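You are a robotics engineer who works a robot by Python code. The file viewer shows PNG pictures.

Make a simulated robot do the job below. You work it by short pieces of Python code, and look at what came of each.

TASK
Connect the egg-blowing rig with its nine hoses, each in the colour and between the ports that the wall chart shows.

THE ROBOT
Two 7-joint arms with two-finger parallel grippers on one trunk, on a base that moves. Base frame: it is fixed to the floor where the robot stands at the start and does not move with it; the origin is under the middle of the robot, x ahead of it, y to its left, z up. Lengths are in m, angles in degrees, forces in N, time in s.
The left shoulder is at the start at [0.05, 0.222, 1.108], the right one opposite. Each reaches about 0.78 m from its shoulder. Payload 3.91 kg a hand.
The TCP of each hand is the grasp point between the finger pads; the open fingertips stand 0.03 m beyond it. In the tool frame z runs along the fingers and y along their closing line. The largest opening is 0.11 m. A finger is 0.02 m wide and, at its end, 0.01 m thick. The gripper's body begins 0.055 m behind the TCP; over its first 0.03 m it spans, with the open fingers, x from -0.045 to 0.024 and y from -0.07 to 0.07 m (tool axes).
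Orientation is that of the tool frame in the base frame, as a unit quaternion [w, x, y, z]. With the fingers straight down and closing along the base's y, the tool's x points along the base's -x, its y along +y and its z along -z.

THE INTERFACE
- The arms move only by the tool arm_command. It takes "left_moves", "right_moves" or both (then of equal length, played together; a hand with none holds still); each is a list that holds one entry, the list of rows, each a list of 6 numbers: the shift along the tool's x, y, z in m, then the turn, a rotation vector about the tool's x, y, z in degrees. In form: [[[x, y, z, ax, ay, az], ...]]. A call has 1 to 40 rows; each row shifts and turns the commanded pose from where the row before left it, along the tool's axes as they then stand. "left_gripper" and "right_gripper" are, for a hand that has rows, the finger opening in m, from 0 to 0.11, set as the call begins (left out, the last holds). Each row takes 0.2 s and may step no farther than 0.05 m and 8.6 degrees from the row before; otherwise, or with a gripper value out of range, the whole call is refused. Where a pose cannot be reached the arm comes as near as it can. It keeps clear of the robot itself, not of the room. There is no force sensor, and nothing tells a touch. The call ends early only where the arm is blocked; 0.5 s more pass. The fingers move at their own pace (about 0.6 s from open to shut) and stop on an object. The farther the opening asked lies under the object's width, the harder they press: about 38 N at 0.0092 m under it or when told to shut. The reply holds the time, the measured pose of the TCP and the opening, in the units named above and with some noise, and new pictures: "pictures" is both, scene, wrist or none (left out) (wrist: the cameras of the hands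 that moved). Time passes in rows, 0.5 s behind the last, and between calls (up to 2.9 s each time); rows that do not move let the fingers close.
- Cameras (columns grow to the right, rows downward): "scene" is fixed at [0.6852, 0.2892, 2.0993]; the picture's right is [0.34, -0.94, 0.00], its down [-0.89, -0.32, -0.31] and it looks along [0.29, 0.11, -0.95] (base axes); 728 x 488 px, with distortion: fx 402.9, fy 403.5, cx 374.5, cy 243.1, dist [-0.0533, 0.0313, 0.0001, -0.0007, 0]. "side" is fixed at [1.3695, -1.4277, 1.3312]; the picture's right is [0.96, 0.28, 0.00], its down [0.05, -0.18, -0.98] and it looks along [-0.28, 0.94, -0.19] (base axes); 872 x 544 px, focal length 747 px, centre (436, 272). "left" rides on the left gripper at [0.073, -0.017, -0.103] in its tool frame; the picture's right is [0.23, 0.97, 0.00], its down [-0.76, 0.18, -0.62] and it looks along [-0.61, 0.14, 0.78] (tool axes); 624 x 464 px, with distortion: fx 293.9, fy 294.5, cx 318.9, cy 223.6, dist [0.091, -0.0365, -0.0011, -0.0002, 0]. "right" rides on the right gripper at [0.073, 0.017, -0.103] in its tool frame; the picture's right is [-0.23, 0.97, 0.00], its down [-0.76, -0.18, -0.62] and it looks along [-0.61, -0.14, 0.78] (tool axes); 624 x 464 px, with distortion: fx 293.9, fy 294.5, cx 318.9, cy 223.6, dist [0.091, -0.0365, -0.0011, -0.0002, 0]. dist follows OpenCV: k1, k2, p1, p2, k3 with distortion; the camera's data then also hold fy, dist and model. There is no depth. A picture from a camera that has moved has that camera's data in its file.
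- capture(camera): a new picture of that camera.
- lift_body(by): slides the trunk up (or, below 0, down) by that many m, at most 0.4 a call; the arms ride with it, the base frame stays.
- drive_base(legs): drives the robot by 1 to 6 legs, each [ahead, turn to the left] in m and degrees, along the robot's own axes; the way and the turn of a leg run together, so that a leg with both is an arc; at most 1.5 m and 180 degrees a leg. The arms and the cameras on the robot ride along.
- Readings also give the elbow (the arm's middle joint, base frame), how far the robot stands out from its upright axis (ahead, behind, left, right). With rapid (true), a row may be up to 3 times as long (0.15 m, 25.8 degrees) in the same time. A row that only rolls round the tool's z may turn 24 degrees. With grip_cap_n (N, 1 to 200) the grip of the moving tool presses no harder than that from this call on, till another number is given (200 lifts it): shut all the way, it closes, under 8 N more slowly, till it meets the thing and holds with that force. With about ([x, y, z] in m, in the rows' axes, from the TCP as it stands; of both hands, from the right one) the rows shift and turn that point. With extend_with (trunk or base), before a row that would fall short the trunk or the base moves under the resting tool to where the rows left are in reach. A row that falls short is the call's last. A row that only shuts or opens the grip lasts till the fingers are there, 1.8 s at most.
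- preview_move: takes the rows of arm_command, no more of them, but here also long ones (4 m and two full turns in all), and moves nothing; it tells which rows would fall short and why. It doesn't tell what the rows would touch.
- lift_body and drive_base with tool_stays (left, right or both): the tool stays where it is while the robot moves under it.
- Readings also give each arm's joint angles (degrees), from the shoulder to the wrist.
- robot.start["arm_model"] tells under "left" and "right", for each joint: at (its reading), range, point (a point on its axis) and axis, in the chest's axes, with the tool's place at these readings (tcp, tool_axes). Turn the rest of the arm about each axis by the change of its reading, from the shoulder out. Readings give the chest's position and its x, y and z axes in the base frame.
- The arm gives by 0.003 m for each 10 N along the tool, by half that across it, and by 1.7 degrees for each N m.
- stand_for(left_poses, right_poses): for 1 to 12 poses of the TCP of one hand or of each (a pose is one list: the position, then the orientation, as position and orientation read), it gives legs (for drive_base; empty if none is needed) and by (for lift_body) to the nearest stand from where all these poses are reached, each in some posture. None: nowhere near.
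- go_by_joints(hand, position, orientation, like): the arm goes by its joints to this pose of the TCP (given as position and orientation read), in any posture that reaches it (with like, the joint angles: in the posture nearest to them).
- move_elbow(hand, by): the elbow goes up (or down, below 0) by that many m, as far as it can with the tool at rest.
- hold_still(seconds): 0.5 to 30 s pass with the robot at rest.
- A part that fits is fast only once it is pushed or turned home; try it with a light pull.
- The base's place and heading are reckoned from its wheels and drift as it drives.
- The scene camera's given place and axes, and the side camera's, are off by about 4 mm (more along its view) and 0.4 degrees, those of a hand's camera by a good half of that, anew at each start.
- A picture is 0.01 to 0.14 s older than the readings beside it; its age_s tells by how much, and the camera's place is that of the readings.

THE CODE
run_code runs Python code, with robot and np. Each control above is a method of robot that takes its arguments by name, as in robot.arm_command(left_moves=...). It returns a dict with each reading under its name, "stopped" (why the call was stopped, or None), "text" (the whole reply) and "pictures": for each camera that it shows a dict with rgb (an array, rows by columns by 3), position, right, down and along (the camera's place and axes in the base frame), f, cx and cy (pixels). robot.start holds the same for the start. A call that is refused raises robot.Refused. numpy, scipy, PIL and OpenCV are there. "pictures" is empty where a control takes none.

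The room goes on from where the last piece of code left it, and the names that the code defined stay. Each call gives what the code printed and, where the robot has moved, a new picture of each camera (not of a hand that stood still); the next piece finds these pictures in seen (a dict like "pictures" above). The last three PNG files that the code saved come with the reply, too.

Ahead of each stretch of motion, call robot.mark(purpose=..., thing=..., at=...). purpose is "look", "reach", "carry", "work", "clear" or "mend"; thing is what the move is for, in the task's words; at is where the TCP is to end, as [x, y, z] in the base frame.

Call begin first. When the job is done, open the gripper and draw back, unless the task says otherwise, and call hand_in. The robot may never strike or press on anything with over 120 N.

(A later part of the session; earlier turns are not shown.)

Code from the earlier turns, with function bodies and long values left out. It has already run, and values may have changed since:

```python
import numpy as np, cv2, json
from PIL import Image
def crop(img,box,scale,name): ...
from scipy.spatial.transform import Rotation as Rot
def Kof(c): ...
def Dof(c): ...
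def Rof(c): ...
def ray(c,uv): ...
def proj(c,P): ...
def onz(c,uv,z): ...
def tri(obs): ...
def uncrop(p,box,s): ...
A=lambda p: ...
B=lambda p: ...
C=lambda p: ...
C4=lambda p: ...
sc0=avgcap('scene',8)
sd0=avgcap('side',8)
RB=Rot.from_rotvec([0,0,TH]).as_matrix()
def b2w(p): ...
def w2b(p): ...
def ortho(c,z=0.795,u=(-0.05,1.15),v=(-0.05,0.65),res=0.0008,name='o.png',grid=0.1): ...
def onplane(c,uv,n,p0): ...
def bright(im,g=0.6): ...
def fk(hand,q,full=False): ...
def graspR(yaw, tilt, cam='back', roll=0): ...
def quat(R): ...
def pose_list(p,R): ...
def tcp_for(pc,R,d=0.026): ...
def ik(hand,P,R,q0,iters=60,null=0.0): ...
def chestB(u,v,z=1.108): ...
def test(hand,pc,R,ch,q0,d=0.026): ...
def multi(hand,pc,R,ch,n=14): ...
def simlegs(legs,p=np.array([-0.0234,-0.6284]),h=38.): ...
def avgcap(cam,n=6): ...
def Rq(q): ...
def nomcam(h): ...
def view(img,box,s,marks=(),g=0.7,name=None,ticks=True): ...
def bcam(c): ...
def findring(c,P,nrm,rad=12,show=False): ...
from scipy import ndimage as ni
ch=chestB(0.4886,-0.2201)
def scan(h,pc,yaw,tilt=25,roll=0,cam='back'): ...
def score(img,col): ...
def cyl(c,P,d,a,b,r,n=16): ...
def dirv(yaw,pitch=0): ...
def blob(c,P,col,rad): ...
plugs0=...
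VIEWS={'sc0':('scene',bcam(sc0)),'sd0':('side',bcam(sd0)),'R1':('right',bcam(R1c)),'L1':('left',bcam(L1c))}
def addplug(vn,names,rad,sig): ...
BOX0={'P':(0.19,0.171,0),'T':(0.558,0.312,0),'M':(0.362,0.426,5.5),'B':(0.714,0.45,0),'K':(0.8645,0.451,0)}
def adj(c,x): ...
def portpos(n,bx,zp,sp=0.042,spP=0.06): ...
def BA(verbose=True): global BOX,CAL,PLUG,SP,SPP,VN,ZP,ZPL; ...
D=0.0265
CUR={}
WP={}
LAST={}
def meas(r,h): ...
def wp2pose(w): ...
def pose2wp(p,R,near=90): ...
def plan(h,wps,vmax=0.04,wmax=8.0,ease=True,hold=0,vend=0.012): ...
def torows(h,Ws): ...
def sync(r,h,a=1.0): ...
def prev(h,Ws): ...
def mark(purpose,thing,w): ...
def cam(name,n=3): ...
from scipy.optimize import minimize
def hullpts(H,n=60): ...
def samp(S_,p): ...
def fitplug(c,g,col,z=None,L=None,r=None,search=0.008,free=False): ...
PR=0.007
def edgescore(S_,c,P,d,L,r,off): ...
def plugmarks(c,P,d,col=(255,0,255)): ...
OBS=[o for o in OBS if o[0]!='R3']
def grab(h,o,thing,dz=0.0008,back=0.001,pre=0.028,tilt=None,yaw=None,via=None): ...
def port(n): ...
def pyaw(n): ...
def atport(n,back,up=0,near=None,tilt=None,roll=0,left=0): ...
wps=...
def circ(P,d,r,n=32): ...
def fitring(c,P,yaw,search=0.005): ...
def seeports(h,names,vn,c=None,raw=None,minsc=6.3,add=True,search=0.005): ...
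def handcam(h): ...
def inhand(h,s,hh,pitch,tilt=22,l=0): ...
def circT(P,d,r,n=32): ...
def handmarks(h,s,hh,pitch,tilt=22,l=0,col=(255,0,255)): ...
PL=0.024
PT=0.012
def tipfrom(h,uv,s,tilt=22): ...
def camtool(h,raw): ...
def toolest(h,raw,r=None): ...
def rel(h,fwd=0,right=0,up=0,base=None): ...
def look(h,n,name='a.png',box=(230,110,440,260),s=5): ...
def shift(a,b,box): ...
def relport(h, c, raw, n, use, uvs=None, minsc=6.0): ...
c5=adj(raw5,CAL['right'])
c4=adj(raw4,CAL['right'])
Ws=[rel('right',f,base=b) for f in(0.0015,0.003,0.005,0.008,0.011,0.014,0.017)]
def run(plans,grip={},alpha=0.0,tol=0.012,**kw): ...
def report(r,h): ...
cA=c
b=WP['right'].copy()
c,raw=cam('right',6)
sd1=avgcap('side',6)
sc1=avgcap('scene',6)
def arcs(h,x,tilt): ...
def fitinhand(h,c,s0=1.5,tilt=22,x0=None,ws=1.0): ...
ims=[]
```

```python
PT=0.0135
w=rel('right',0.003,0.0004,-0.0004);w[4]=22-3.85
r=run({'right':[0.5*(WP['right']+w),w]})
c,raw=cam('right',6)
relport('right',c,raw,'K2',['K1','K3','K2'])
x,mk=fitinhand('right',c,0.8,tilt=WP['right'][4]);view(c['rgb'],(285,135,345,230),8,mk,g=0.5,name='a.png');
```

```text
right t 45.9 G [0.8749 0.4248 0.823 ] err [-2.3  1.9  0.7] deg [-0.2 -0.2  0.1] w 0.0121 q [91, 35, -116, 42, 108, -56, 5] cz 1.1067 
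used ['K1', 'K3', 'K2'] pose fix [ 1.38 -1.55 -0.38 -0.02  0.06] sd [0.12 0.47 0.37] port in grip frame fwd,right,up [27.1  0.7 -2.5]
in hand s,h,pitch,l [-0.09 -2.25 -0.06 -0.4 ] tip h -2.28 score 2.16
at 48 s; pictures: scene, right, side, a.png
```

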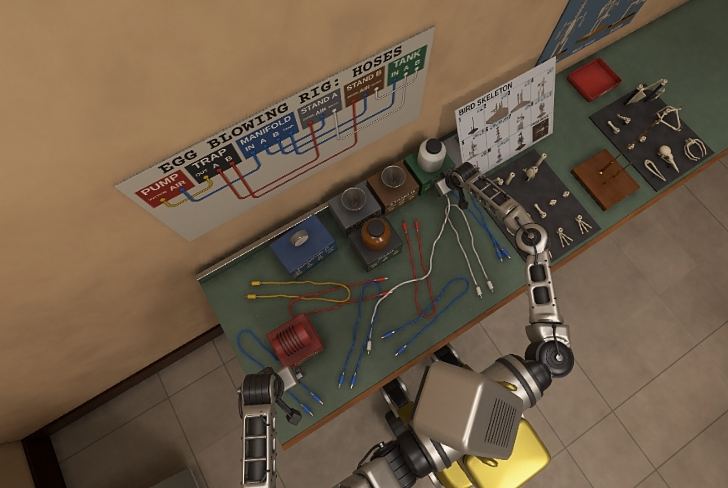

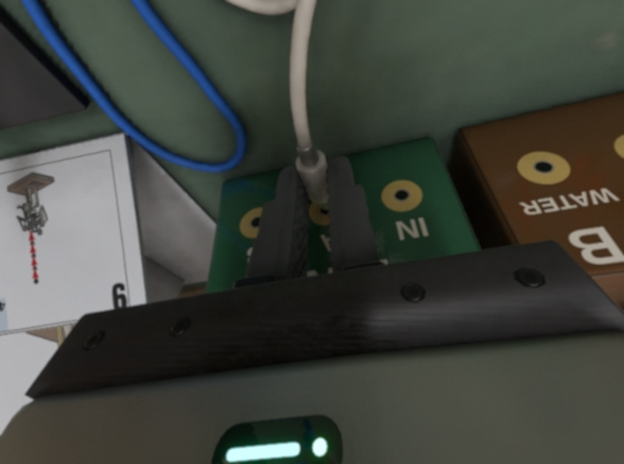

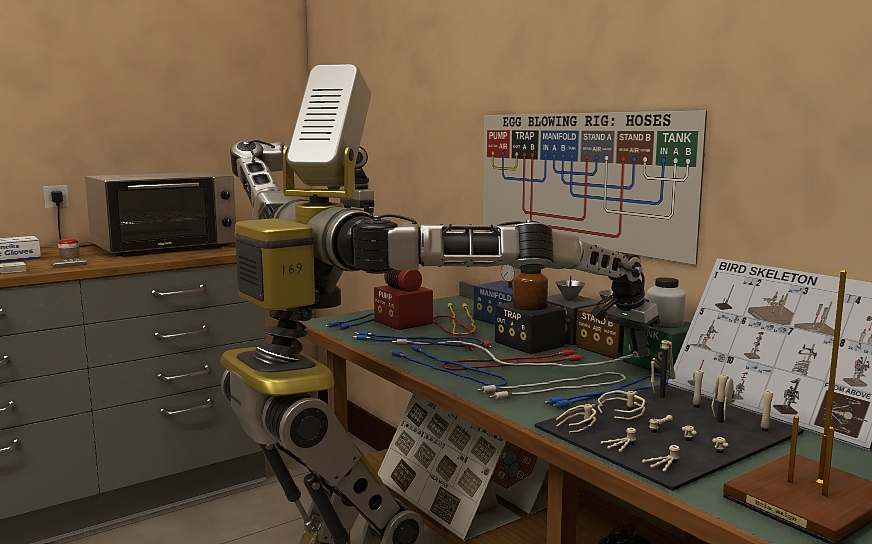

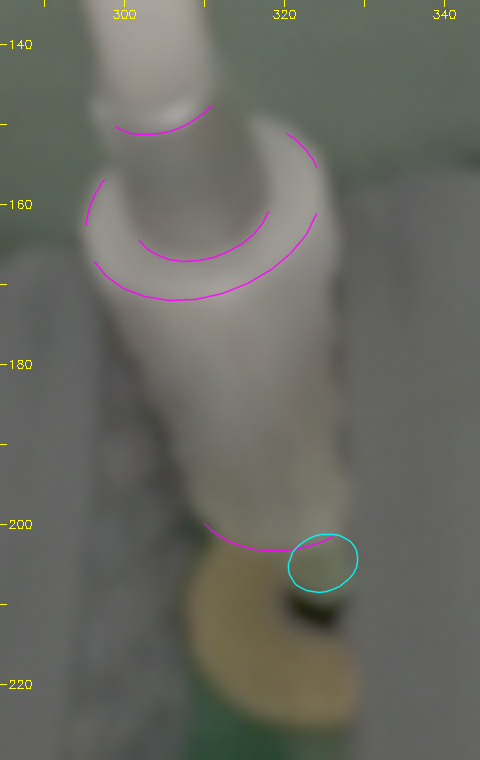

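```python
b=rel('right',0,0.0003,0)
mark('work','white hose into tank A',rel('right',0.019,base=b))
ims=[]
for fs in [(0.002,0.005,0.008),(0.011,0.013),(0.016,),(0.019,)]:
    r=run({'right':[rel('right',f,base=b) for f in fs]},tol=0.03)
    c,raw=cam('right',3);o=relport('right',c,raw,'K2',['K1','K3']);print('   cmd',fs[-1]*1e3,'moved',round(27.1-o[0],1))
    x,mk=fitinhand('right',c,0.8,tilt=WP['right'][4]);ims.append(view(c['rgb'],(290,135,340,225),7,g=0.5))
Image.fromarray(np.hstack(ims)).save('a.png')
```

```text
right t 49.6 G [0.8758 0.4329 0.8261] err [-1.8  2.   3.8] deg [-0.1 -0.1  0.1] w 0.0121 q [90, 32, -115, 37, 109, -57, 2] cz 1.1066 
used ['K1', 'K3'] pose fix [ 0.41 -1.28  0.23  0.01 -0.01] sd [0.13 0.46 0.39] port in grip frame fwd,right,up [19.5  0.5 -3.8]
   cmd 8.0 moved 7.6
in hand s,h,pitch,l [-0.48 -1.69  0.42 -0.24] tip h -1.51 score 2.41
right t 50.3 G [0.8765 0.4344 0.8253] err [-1.2 -1.4  3.1] deg [-0.6 -0.1  0.1] w 0.0121 q [89, 31, -114, 33, 110, -59, 0] cz 1.1065 
used ['K1', 'K3'] pose fix [-0.15 -0.88 -0.43 -0.    0.08] sd [0.11 0.29 0.25] port in grip frame fwd,right,up [17.8  0.5 -4.1]
   cmd 13.0 moved 9.3
in hand s,h,pitch,l [-0.35 -1.9   0.26 -0.31] tip h -1.79 score 2.48
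right t 50.9 G [0.8761 0.4371 0.8251] err [-1.6 -1.7  2.9] deg [-0.5 -0.2  0.2] w 0.0121 q [88, 30, -113, 31, 111, -59, -1] cz 1.1065 
used ['K1', 'K3'] pose fix [ 0.68 -0.24 -1.12 -0.    0.01] sd [0.11 0.28 0.25] port in grip frame fwd,right,up [14.5  0.5 -3.9]
   cmd 16.0 moved 12.6
in hand s,h,pitch,l [-0.32 -2.03  0.01 -0.34] tip h -2.03 score 2.43
right t 51.3 G [0.8756 0.4378 0.8241] err [-2.3 -3.8  1.9] deg [-0.9 -0.2  0. ] w 0.0121 q [88, 28, -112, 28, 111, -60, -3] cz 1.1069 
used ['K1', 'K3'] pose fix [-0.58 -1.69 -0.82 -0.    0.11] sd [0.11 0.27 0.25] port in grip frame fwd,right,up [13.2  0.4 -3.9]
   cmd 19.0 moved 13.9
in hand s,h,pitch,l [-0.3  -2.08 -0.02 -0.34] tip h -2.09 score 2.41
at 51 s; pictures: scene, right, side, a.png
```

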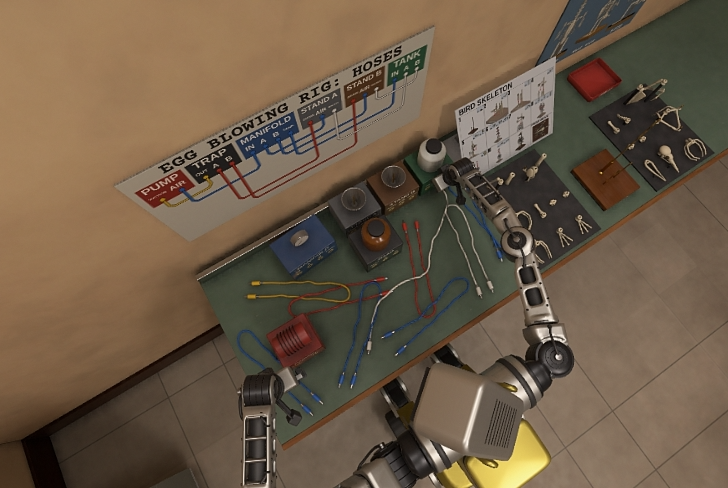

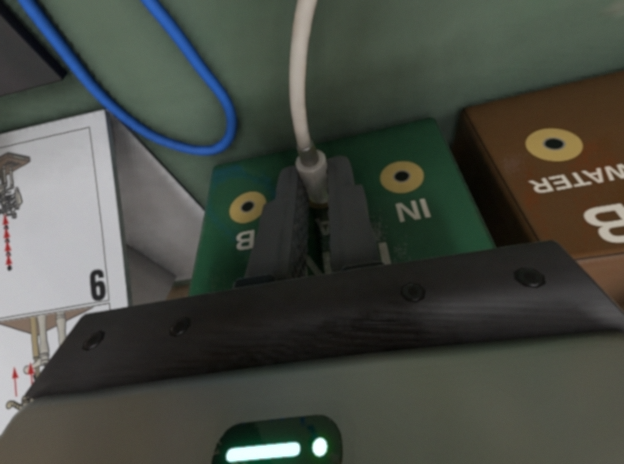

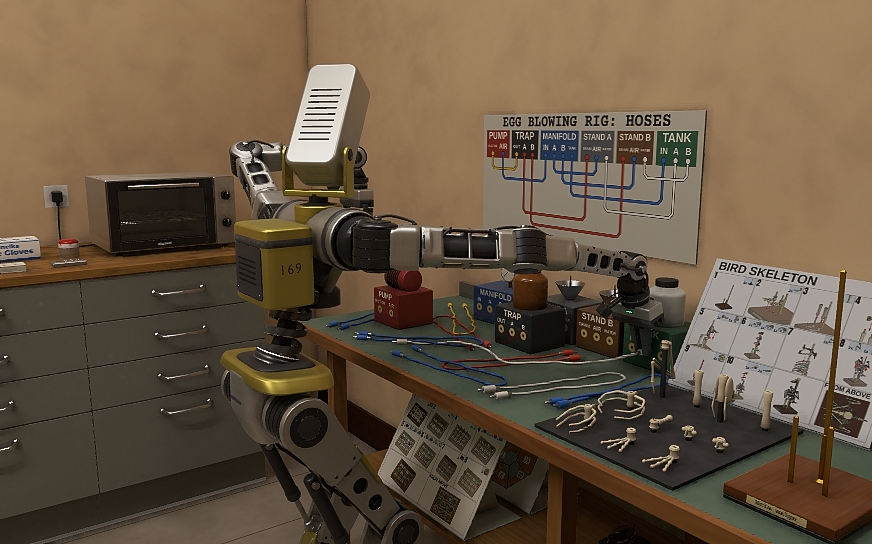

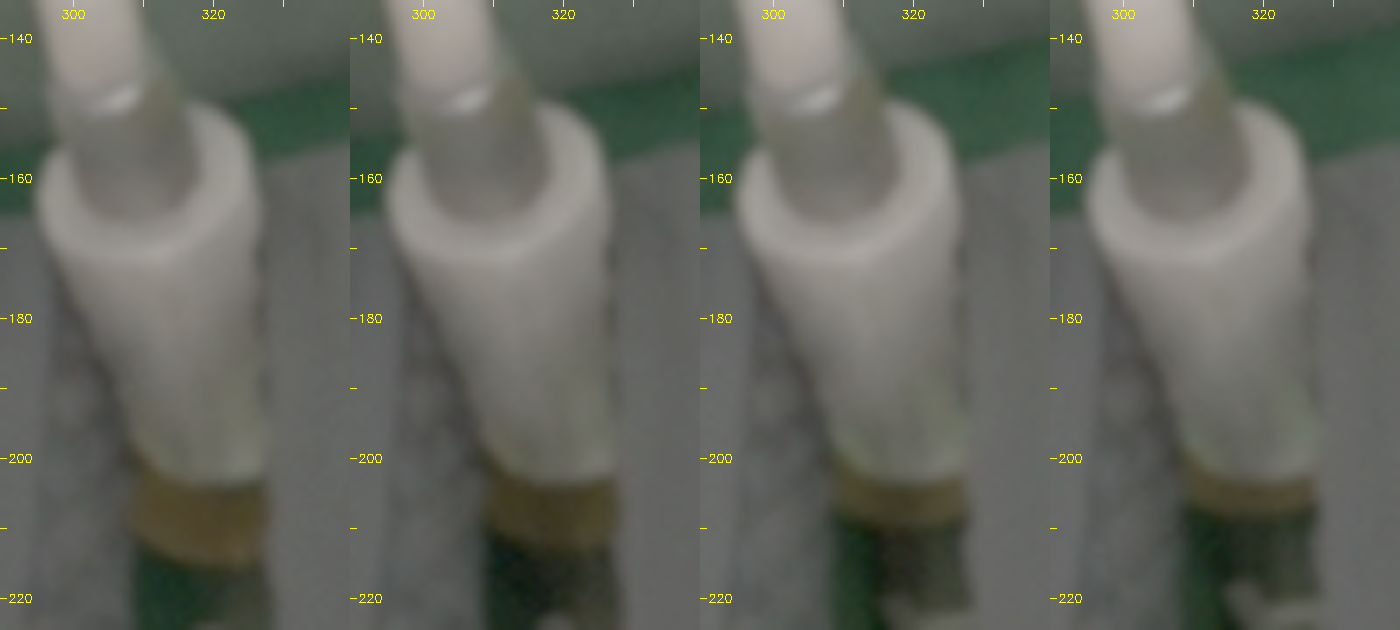

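```python
ims=[]
for fs in [(0.0215,),(0.017,0.0145,0.0122)]:
    if len(fs)>1: mark('work','light pull on white hose at tank A',rel('right',fs[-1],base=b))
    r=run({'right':[rel('right',f,base=b,up=-0.0005) for f in fs]},tol=0.03)
    c,raw=cam('right',3);o=relport('right',c,raw,'K2',['K1','K3']);print('   cmd',fs[-1]*1e3,'moved',round(27.1-o[0],1))
    x,mk=fitinhand('right',c,0.8,tilt=WP['right'][4]);ims.append(view(c['rgb'],(290,135,340,225),7,g=0.5))
Image.fromarray(np.hstack(ims)).save('a.png')
```

```text
right t 51.8 G [0.8755 0.438  0.8241] err [-2.3 -6.   2.5] deg [-1.2 -0.1  0.3] w 0.0121 q [87, 27, -112, 25, 112, -61, -4] cz 1.1072 
used ['K1', 'K3'] pose fix [ 0.66 -0.58 -0.48 -0.    0.04] sd [0.11 0.27 0.25] port in grip frame fwd,right,up [13.3  0.4 -3.9]
   cmd 21.5 moved 13.8
in hand s,h,pitch,l [-0.31 -2.08  0.   -0.33] tip h -2.08 score 2.39
right t 52.7 G [0.8754 0.438  0.8244] err [-2.2  2.7  2.6] deg [0.1 0.  0.2] w 0.0121 q [88, 31, -113, 33, 110, -58, 0] cz 1.1074 
used ['K1', 'K3'] pose fix [ 0.12 -0.47 -0.87  0.   -0.05] sd [0.11 0.27 0.24] port in grip frame fwd,right,up [13.2  0.4 -3.7]
   cmd 12.200000000000001 moved 13.9
in hand s,h,pitch,l [-0.28 -2.05  0.23 -0.36] tip h -1.95 score 2.4
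at 53 s; pictures: scene, side, a.png
```

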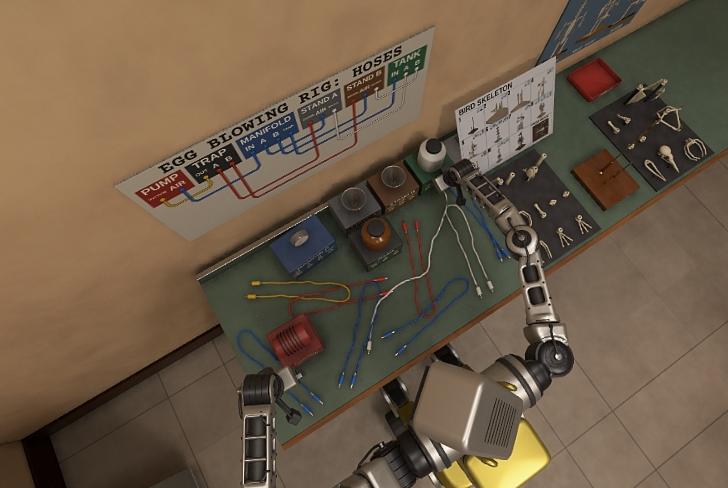

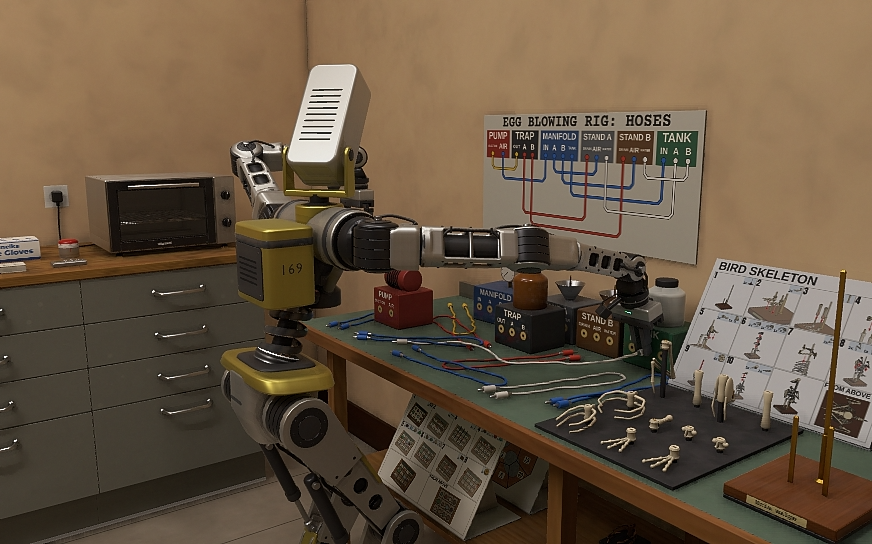

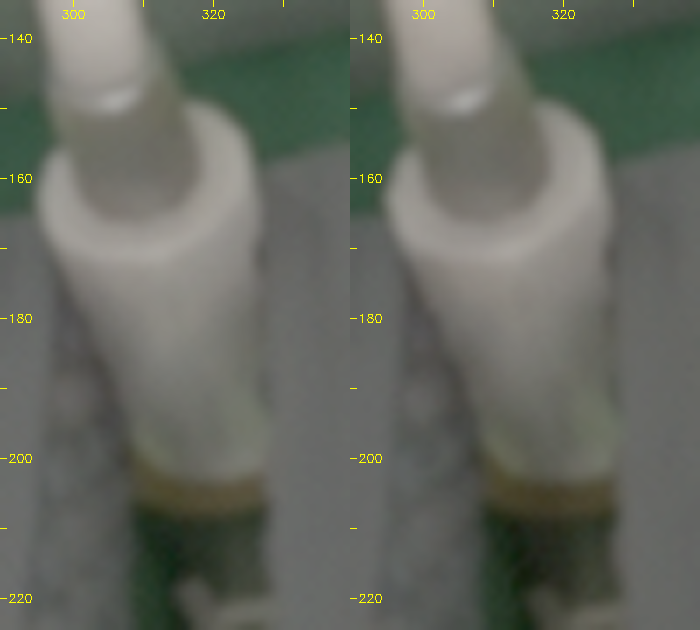

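```python
def omap(name='a.png',u=(0.0,1.0),v=(-0.02,0.6),res=0.0008,z=None,grid=0.1,c=None,marks=None):
    c=c or cam('scene',6)[0];d=dict(c);d['position']=b2w(c['position'])
    for k in['right','down','along']: d[k]=RB@c[k]
    im=ortho(d,z=ZPL if z is None else z,u=u,v=v,res=res,name=None,grid=grid)
    for p in marks or []: cv2.drawMarker(im,(int((p[0]-u[0])/res),int((v[1]-p[1])/res)),(255,0,255),cv2.MARKER_CROSS,9,1)
    if name: Image.fromarray(im).save(name)
    return c
# tank slid ~1.2 mm: keep old observations apart from its new pose
BOX0['Kn']=tuple(BOX['K']+[0,0.0012,0]);BOX['Kn']=np.array(BOX0['Kn'])
omap(marks=list(PLUG.values()));
```

```text
at 53 s; pictures: a.png
```

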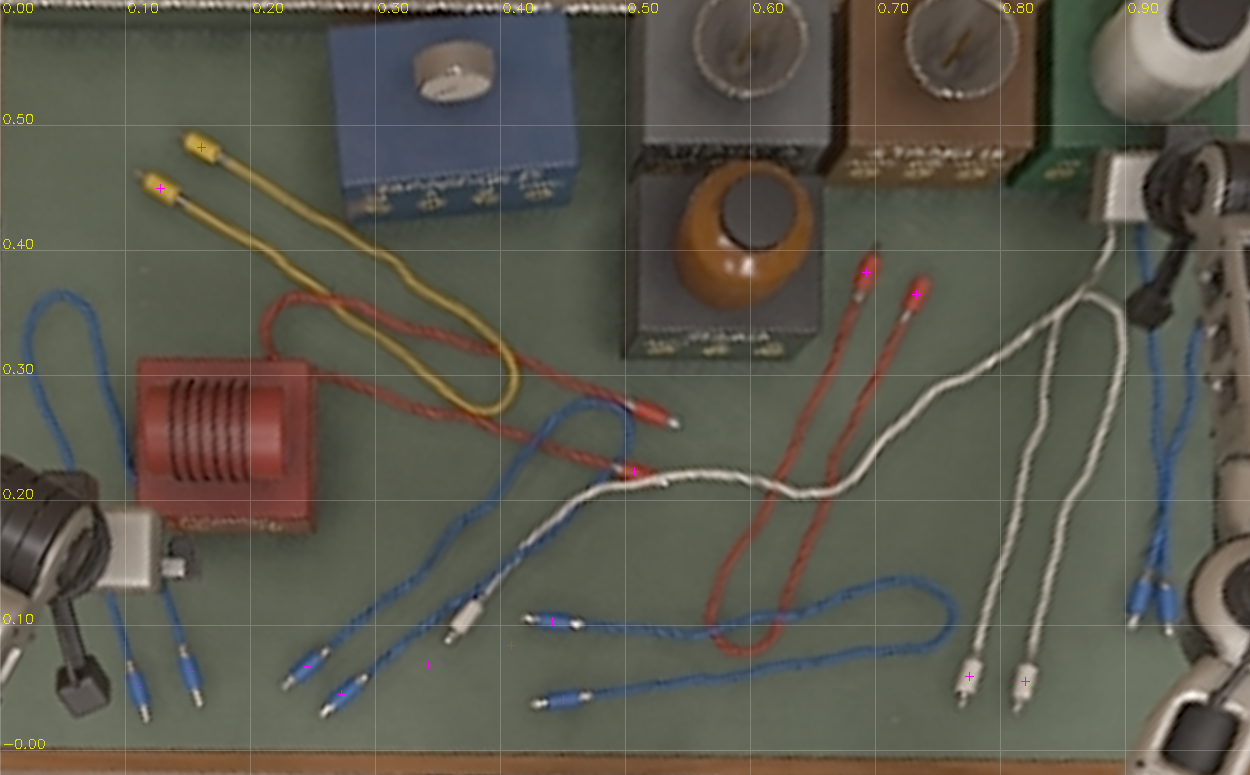

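```python
mark('clear','white hose at tank A',rel('right',-0.02,up=0.05))
w0=WP['right'].copy()
run({'right':[rel('right',0.001)]},{'right':0.028})
Wr=plan('right',[rel('right',-0.008,up=0.025,base=w0),[0.86,0.39,0.89,-272,22,0],[0.80,0.34,0.91,-285,22,0]])
Wl=plan('left',[[0.2,0.07,0.98,-20,14,0],[0.268,0.045,0.90,-115,22,0],[0.275,0.046,ZPL+0.04,-138.4,22,0]])
prev('left',Wl)
mark('reach','blue hose',Wl[-1])
r=run({'left':Wl,'right':Wr},{'left':0.036})
def seeplug(h,g,col,name='a.png',search=0.006,c=None):
    if c is None: c,raw=cam(h)
    o,s=fitplug(c,g,col,search=search);P=np.array([*o[:2],ZPL]);uv=proj(c,P)[0];print('plug',o.round(4),'moved',((o[:2]-g[:2])*1e3).round(1),'score',round(s,1))
    view(c['rgb'],(uv[0]-90,uv[1]-70,uv[0]+90,uv[1]+60),4,plugmarks(c,P,dirv(o[2])),name=name);return o
o=seeplug('left',np.array([*PLUG['B2b'],221.6]),'b')
```

```text
right t 53.3 G [0.8754 0.4381 0.8238] err [-2.2  1.8  2. ] deg [0.1 0.  0.2] w 0.0282 q [88, 31, -113, 33, 110, -58, 0] cz 1.1074 
preview 30 every row is in reach
left t 59.7 G [0.2734 0.045  0.8287] err [-1.5 -1.1 -0.2] deg [ 0.1  0.1 -0.2] w 0.036 q [-63, 145, 41, 130, 102, -70, -149] cz 1.1089 
right t 59.7 G [0.7985 0.3416 0.9111] err [-1.6  1.5  1. ] deg [ 0.1 -0.4  0.4] w 0.0282 q [112, 48, -122, 90, 86, -62, 57] cz 1.1089 
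plug [  0.2753   0.0477 220.8901] moved [2.3 3.7] score 6.4
at 60 s; pictures: scene, right, left, side, a.png
```

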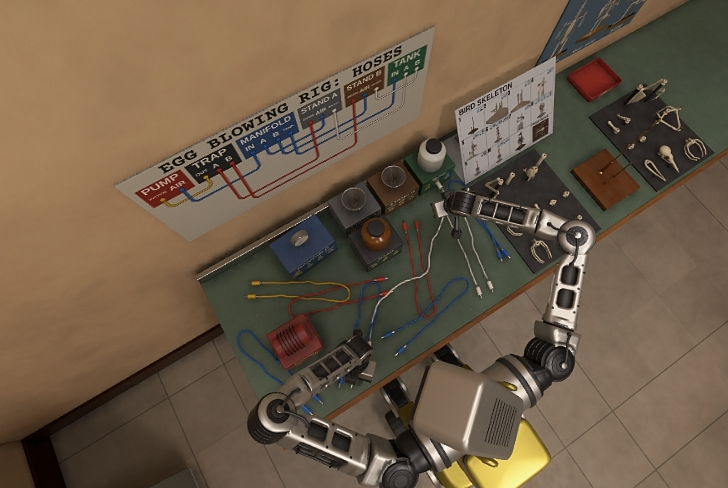

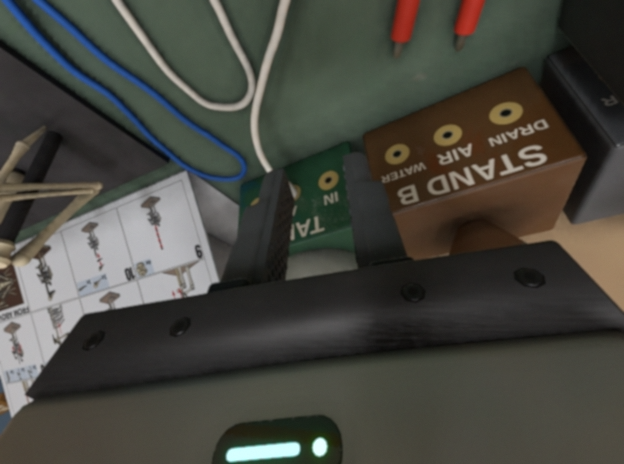

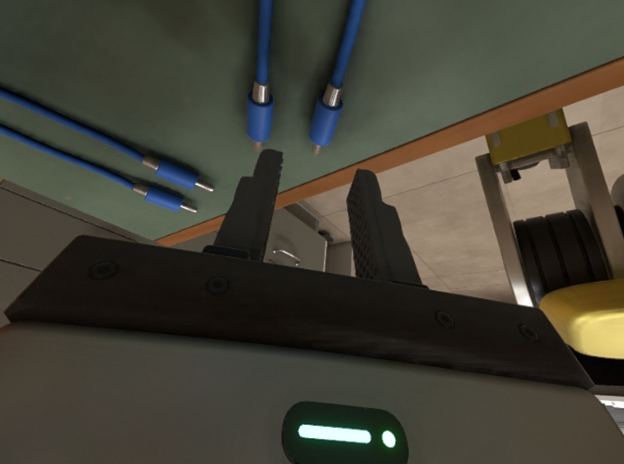

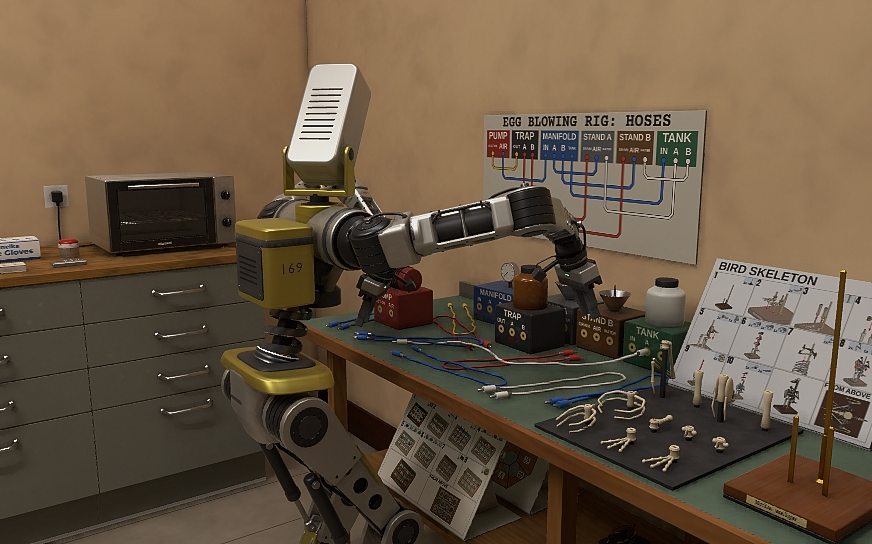

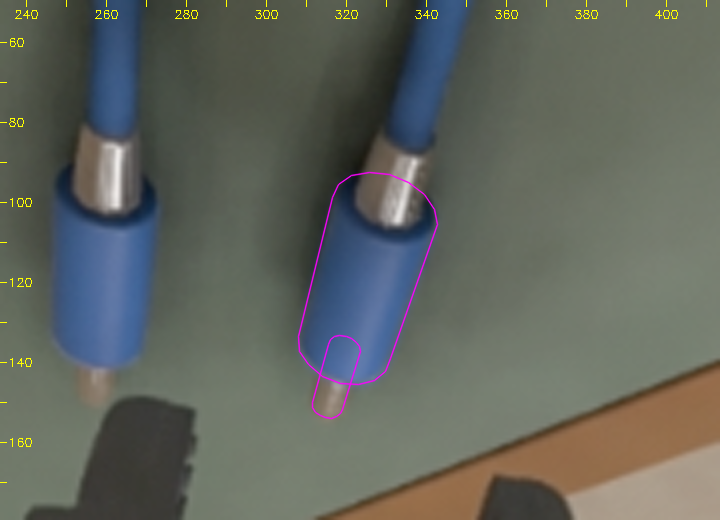

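```python
def setpose(h,p,R): CUR[h]=(p,R);WP[h]=pose2wp(p,R,WP[h][3])
def fcam(h,n=3,a=0.5):
    # picture with pose fused from camera data, TCP reading and the commanded pose (free air only); also trims the commanded estimate
    raw=bcam(avgcap(h,n));p,R=toolest(h,raw)
    p=CUR[h][0]+a*(p-CUR[h][0]);R=Rot.from_rotvec(a*Rot.from_matrix(R@CUR[h][1].T).as_rotvec()).as_matrix()@CUR[h][1]
    setpose(h,p,R);nc=nomcam(h);raw['position']=p+R@nc['position'];raw['right'],raw['down'],raw['along']=(R@Rof(nc)).T
    return adj(raw,CAL[h]),raw
cR,rawR=fcam('right',a=0.8);seeports('right',['B1','B2','B3'],'R6',cR,rawR)
c,raw=fcam('left',a=0.7);VIEWS['L2']=('left',raw);mk=[]
for n in['B1a','B1b','B2a','B2b']:
    o,s=fitplug(c,[*PLUG[n],plugs0[n][2]],'b',search=0.006);print(n,o,(o[:2]-PLUG[n])*1e3,s);P=np.array([*o[:2],ZPL]);mk+=plugmarks(c,P,dirv(o[2]))
    if n!='B2b': OBS.append(('L2',n,proj(c,P)[0],0.8))
BA();print(VN['L2'])
c=adj(raw,CAL['left']);o=seeplug('left',np.array([*PLUG['B2b'],221.6]),'b',c=c,name=None)
view(c['rgb'],(100,60,400,240),4,mk,name='a.png');
print(WP)
wps=[[0.275,0.047,0.85,-135,22,0],[0.29,0.08,0.94,-90,22,0],[0.33,0.17,0.98,0,22,0],[0.345,0.28,0.94,75,22,0],atport('M2',0.065,0.055,90)]
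prev('left',plan('left',wps+[atport('M2',0.005,0.002,90)],vmax=0.035))
```

```text
B1 d mm [ 1.5 -0.   0.8] score 11.0 
   B2 d mm [ 1.  -0.   0.4] score 10.5 
   B3 d mm [ 0.9 -0.  -0.2] score 9.6 
B1a [  0.1157   0.0516 -76.1282] [5.5312 1.9523] 5.637775803247316
B1b [  0.1562   0.0638 -75.5519] [4.3951 1.2207] 5.613086443998162
B2a [  0.2463   0.0684 220.179 ] [0.7127 1.6088] 6.436788566843317
B2b [  0.276    0.0471 220.9549] [2.9583 3.0721] 6.415233601748778
Traceback (most recent call last):
  File "code37", line 14, in <module>
    BA();print(VN['L2'])
    ~~^^
  File "code15", line 78, in BA
    cov=np.linalg.inv(s.jac.T@s.jac);print('rms',np.sqrt(np.mean(s.fun**2)),'g',g,'sd',np.sqrt(np.diag(cov))[-4:]);print(CAL);print(BOX)
numpy.linalg.LinAlgError: Singular matrix
at 60 s; pictures: none, as the robot has not moved
```

```python
_inv=np.linalg.inv
np.linalg.inv=lambda M:np.linalg.pinv(M)
BA();print(VN['L2'])
c=adj(raw,CAL['left']);o=seeplug('left',np.array([*PLUG['B2b'],221.6]),'b',c=c,name=None)
print(WP)
wps=[[0.275,0.047,0.85,-135,22,0],[0.29,0.08,0.94,-90,22,0],[0.33,0.17,0.98,0,22,0],[0.345,0.28,0.94,75,22,0],atport('M2',0.065,0.055,90)]
prev('left',plan('left',wps+[atport('M2',0.005,0.002,90)],vmax=0.035))
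```

```text
code15:78: RuntimeWarning: invalid value encountered in sqrt
  cov=np.linalg.inv(s.jac.T@s.jac);print('rms',np.sqrt(np.mean(s.fun**2)),'g',g,'sd',np.sqrt(np.diag(cov))[-4:]);print(CAL);print(BOX)
rms 0.4709718623584606 g [0.821  0.7884 0.0422 0.0599] sd [0.0007 0.0008 0.0001 0.0005]
{'scene': array([-0.0014,  0.0026, -0.0078,  0.1462,  0.2876,  0.5227]), 'side': array([-0.0079,  0.0036, -0.0013, -0.2407,  0.4978,  0.2099]), 'right': array([ 0.0014, -0.0006,  0.0026,  0.2021, -0.096 , -0.0474]), 'left': array([ 0.0015, -0.0008,  0.0011, -0.1098, -0.0739,  0.025 ])}
{'P': array([ 0.1864,  0.1762, -0.9613]), 'T': array([ 0.5662,  0.3134, -0.7626]), 'M': array([0.3655, 0.4294, 4.8821]), 'B': array([ 0.7245,  0.4517, -0.5788]), 'K': array([ 0.8769,  0.4498, -0.9065]), 'Kn': array([ 147.8441, -237.9846,   -0.8905])}
[ 0.      0.0006 -0.0001 -0.094  -0.0292 -0.0344]
plug [  0.2755   0.0466 220.84  ] moved [2.5 2.4] score 6.5
{'left': array([   0.2738,    0.0458,    0.8288, -138.5892,   22.0124,   -0.1152]), 'right': array([   0.799 ,    0.3414,    0.9114, -284.6789,   22.1118,   -0.2287])}
preview 35 left hand would fall short: row 31, 32, 33, 34, 35 (row 31: joint 1, 2 at its end (1 is at the shoulder); short by 0.036 m and 5.0 degrees; another posture of the arm reaches the last pose; with extend_with the robot looks for a place from which the rows are in reach)
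at 60 s; pictures: scene, side
```

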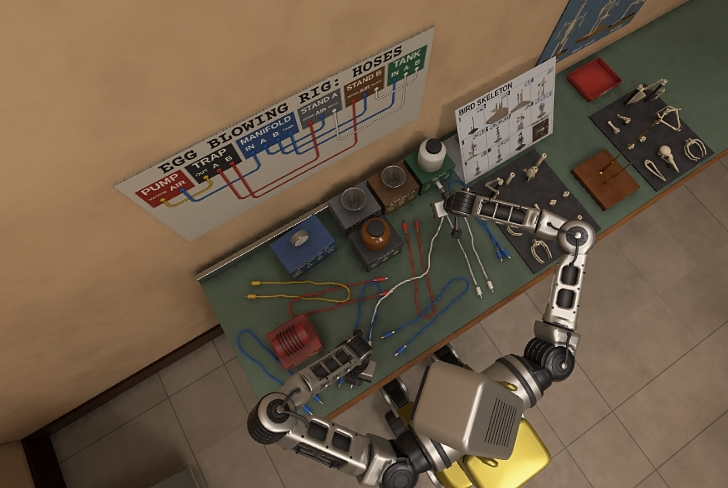

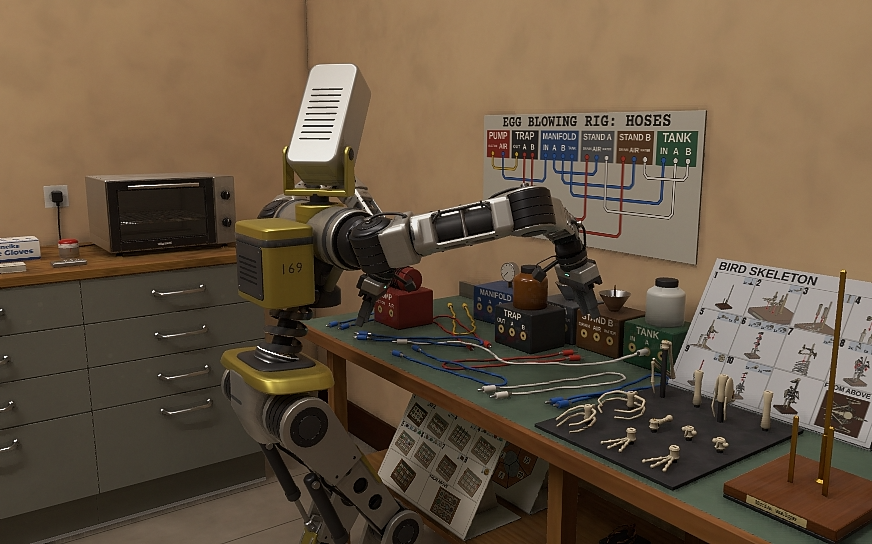

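```python
del BOX0['Kn'];np.linalg.inv=_inv;BA(False)
w=[0.262,0.04,0.98,-132,22,0]
mark('reach','blue hose',[o[0],o[1],ZPL,-139,22,0])
run({'left':plan('left',[w])})
w=[0.272,0.045,0.96,-137,22,0];p,R=wp2pose(w)
q,e=ik('left',ch[1].T@(p-ch[0]),ch[1].T@R,[105,45,-120,128,100,-85,-152]);print(q.round(),e)
try:
    r=robot.go_by_joints(hand='left',position=[float(x) for x in b2w(p)],orientation=[float(x) for x in quat(RB@R)],like=[float(x) for x in q])
    WP['left']=np.array(w,float);CUR['left']=(p,R);LAST['r']=r;report(r,'left')
    r=run({'left':plan('left',[[0.277,0.048,ZPL+0.035,-139.2,22,0]])})
    c,raw=fcam('left');o=seeplug('left',o,'b',c=c)
except robot.Refused as ex: print('refused',ex)
```

```text
left t 61.5 G [0.2629 0.0394 0.9819] err [ 0.8 -0.7  1.9] deg [ 0.  -0.1 -0.1] w 0.036 q [-39, 134, 50, 131, 127, -90, -155] cz 1.1089 
[ 120.   48. -111.  130.  118.  -98. -150.] 2.60452577068548e-06
left t 67.1 G [0.2738 0.0452 0.9596] err [ 1.7  0.4 -0.5] deg [-0.3 -0.   0.2] w 0.036 q [116, 50, -106, 131, 117, -101, -148] cz 1.1087 
left t 68.7 G [0.2776 0.0493 0.8238] err [0.6 1.5 0.3] deg [-0.3 -0.   0.2] w 0.036 q [98, 45, -118, 128, 93, -87, -147] cz 1.1097 
plug [  0.2754   0.0473 220.9734] moved [-0.1  0.7] score 6.6
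at 69 s; pictures: scene, left, side, a.png
```

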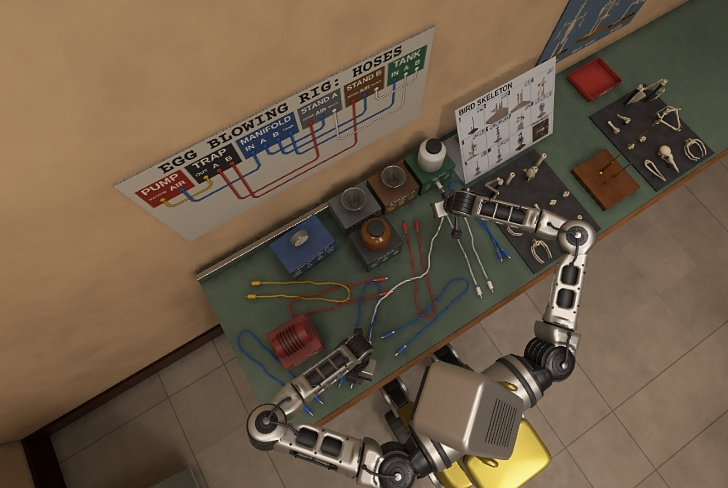

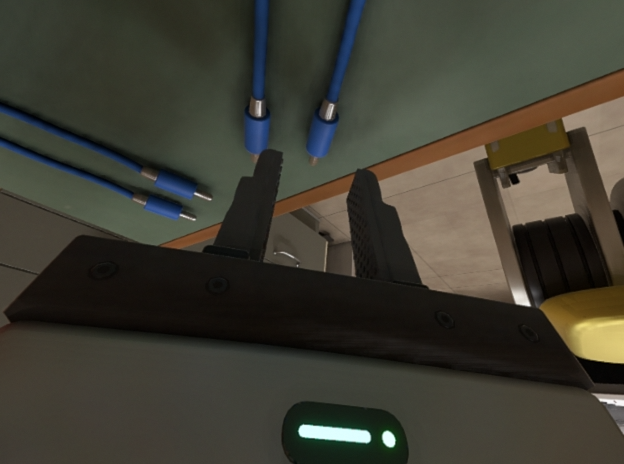

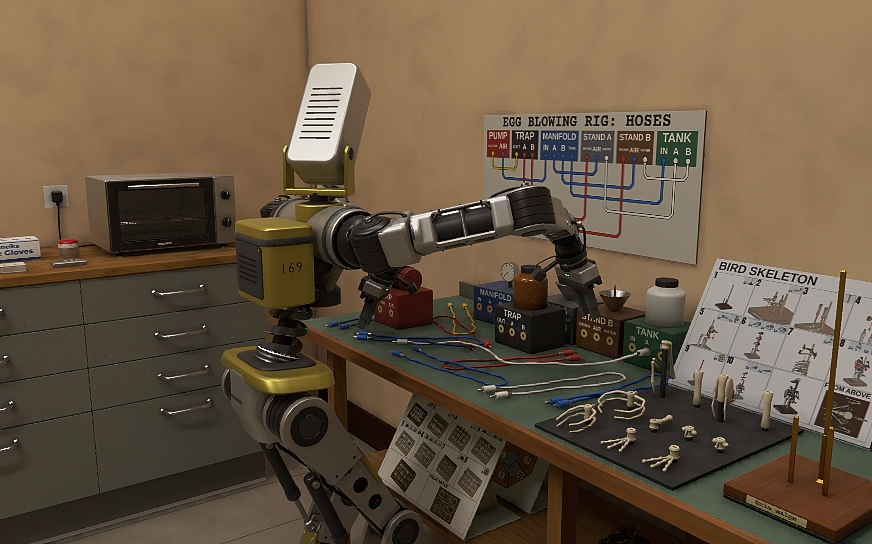

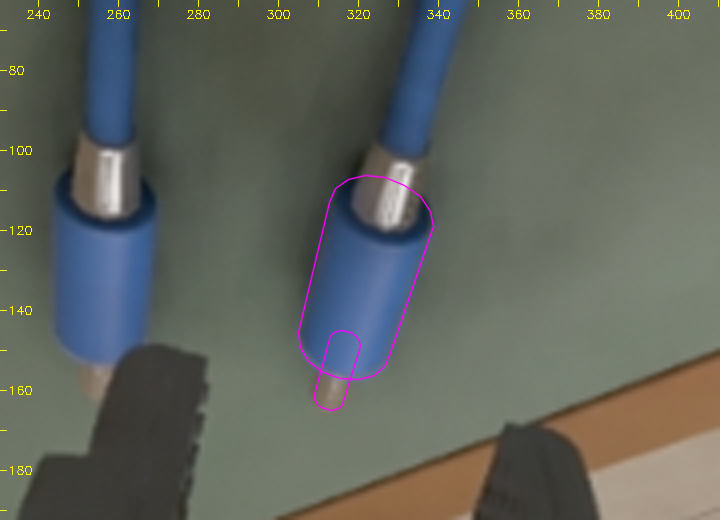

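```python
def grab(h,o,thing,dz=-0.0003,back=0.0015,pre=0.028,tilt=22,yaw=None,via=None):
    y=o[2] if yaw is None else yaw;y+=360*np.round((WP[h][3]-y)/360);d=dirv(o[2])
    w=[o[0]-back*d[0],o[1]-back*d[1],ZPL+dz,y,tilt,0]
    mark('reach',thing,w)
    mid=list(w);mid[2]+=0.014
    run({h:plan(h,(via or [])+[mid,w],vend=0.006)},{h:pre})
    r=run({h:[WP[h]]},{h:0.0})
    assert 0.0105<r[h+'_gripper_width']<0.0145,'no plug in grip'
    return r
def carry(h,wps,n,thing,near,roll=0,tilt=22,back=0.037,vmax=0.035):
    Ws=plan(h,wps+[atport(n,back+0.03,0.03,near,tilt,roll),atport(n,back,0.002,near,tilt,roll)],vmax=vmax,vend=0.008)
    assert prev(h,Ws+[np.array(atport(n,0.006,0.002,near,tilt,roll))])
    mark('carry',thing,atport(n,0.013,0.002,near,tilt,roll));return run({h:Ws})
r=grab('left',o,'blue hose')
r=carry('left',[[0.277,0.05,0.85,-135,22,0],[0.29,0.08,0.94,-90,22,0],[0.33,0.17,0.97,0,22,0],[0.348,0.29,0.92,75,22,0]],'M2','blue hose to manifold A',90)
c,raw=fcam('left');c,mk=seeports('left',['M1','M2','M3','M4'],'L3',c,raw)
x,mk2=fitinhand('left',c,1.5);relport('left',c,raw,'M2',['M1','M2','M3','M4'])
Image.fromarray(np.hstack([view(c['rgb'],(200,110,480,260),4,mk)[:600],view(c['rgb'],(290,140,350,240),6,mk2,g=0.5)])).save('a.png')
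```

```text
left t 69.8 G [0.276  0.0485 0.7887] err [-0.6  0.3  0.5] deg [-0.3 -0.  -0. ] w 0.028 q [95, 43, -122, 126, 89, -83, -146] cz 1.1056 
left t 70.3 G [0.2761 0.0485 0.7886] err [-0.5  0.3  0.4] deg [-0.3 -0.  -0. ] w 0.0126 q [95, 43, -122, 126, 89, -83, -146] cz 1.1055 
preview 37 every row is in reach
left t 77.9 G [0.3482 0.39   0.8227] err [ 0.7 -0.7 -0.3] deg [-0.1  0.   0.1] w 0.0126 q [99, 22, -122, 74, 86, -53, 63] cz 1.1079 
   M1 d mm [1.8 0.2 0.7] score 7.2 
   M2 d mm [1.2 0.1 0.9] score 7.8 
   M3 d mm [-0.1 -0.   0.6] score 13.4 
   M4 d mm [-0.9 -0.1  0.5] score 14.6 
in hand s,h,pitch,l [ 2.3  -2.24  1.86  0.1 ] tip h -1.45 score 2.03
used ['M1', 'M2', 'M3', 'M4'] pose fix [-0.25 -3.38  1.36  0.06 -0.1 ] sd [0.12 0.42 0.25] port in grip frame fwd,right,up [40.6  0.6 -3.1]
at 78 s; pictures: scene, left, side, a.png
```

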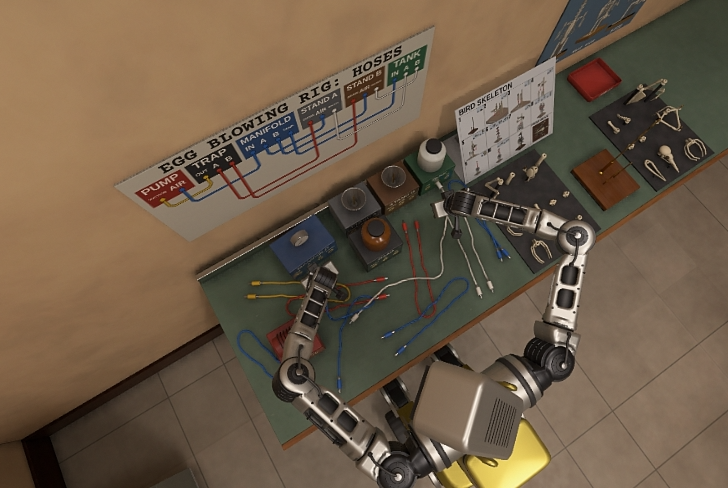

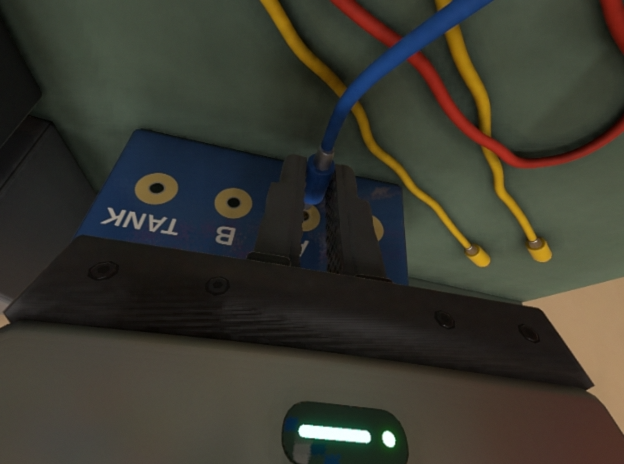

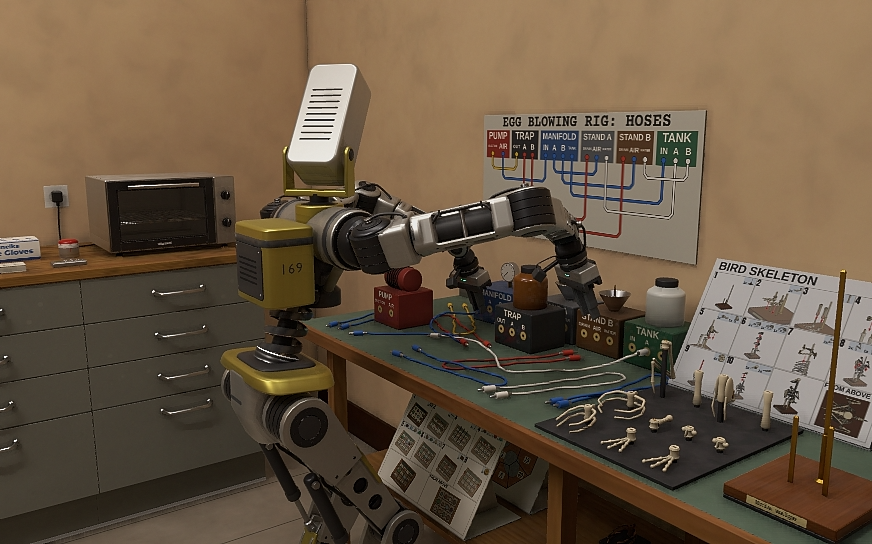

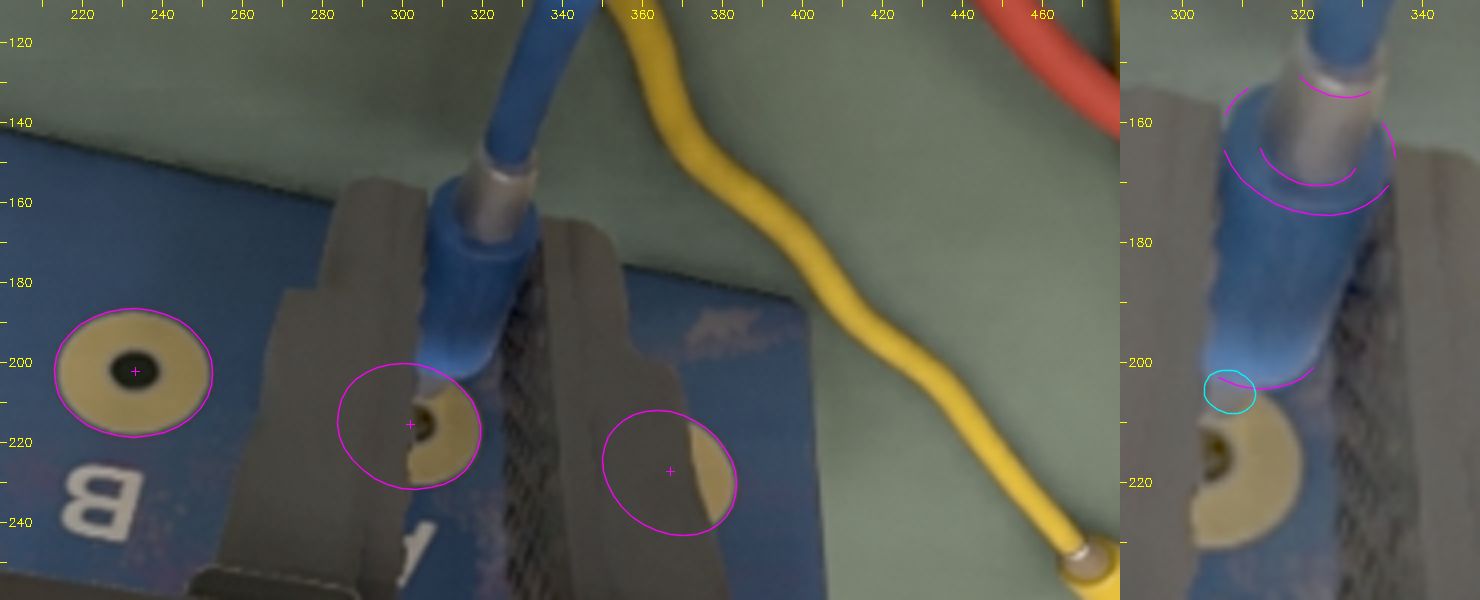

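```python
BA(False);print(BOX['M'],CAL['left'],VN['L3'],ZP,SP);RR=0.0108
def gapinfo(h,n,use,s0=1.5,name='a.png',fuse=True):
    c,raw=fcam(h,4) if fuse else cam(h,4)
    x,mk2=fitinhand(h,c,s0,tilt=WP[h][4]);o=relport(h,c,raw,n,use)
    gap=o[0]-x[0]-25.5;dr=o[1]+x[3];du=o[2]-(x[1]+24*np.radians(x[2]))
    print('gap %.1f  need right %.1f  up %.1f  pitch %.1f'%(gap,dr,du,x[2]))
    if name: Image.fromarray(np.hstack([view(c['rgb'],(170,120,470,260),3,[(proj(c,circ(port(m),dirv(pyaw(m)),RR)),(0,255,255),'c') for m in use])[:420],view(c['rgb'],(290,135,345,240),4,mk2,g=0.5),view(c['rgb'],(293,185,345,237),8,g=0.5)[np.r_[0:416,412:416]]])).save(name)
    return gap,dr,du,x,o
gap,dr,du,x,o=gapinfo('left','M2',['M1','M2','M3','M4'],name=None)
w=rel('left',(gap-3.0)/1e3,(o[1]+x[3])/1e3,(o[2]-x[1])/1e3);w[4]-=x[2]
mark('work','blue hose into manifold A',atport('M2',0.013,0.002,90))
r=run({'left':plan('left',[w],vend=0.003)})
gap,dr,du,x,o=gapinfo('left','M2',['M1','M2','M3','M4'])
```

```text
[0.3657 0.4305 4.7996] [ 0.0019 -0.0007  0.0003 -0.1315 -0.1993 -0.0378] [ 0.0004 -0.     -0.001   0.0157  0.019  -0.0207] 0.8209665246711156 0.042094423132140305
in hand s,h,pitch,l [ 2.2  -2.18  2.12  0.22] tip h -1.29 score 2.05
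used ['M1', 'M2', 'M3', 'M4'] pose fix [-0.05 -0.72  0.44  0.03 -0.04] sd [0.12 0.42 0.25] port in grip frame fwd,right,up [39.2  0.6 -2.1]
gap 11.5  need right 0.8  up -0.8  pitch 2.1
left t 78.7 G [0.3481 0.3977 0.8248] err [ 0.4 -1.2  2.1] deg [ 0.  -0.2 -0.1] w 0.0126 q [98, 21, -121, 69, 90, -55, 58] cz 1.1079 
in hand s,h,pitch,l [ 2.02 -2.06  0.31  0.12] tip h -1.93 score 1.93
used ['M1', 'M2', 'M3', 'M4'] pose fix [ 0.73 -0.88 -0.04  0.05 -0.02] sd [0.12 0.38 0.25] port in grip frame fwd,right,up [31.4 -0.8 -2.5]
gap 3.9  need right -0.7  up -0.6  pitch 0.3
at 79 s; pictures: scene, left, side, a.png
```

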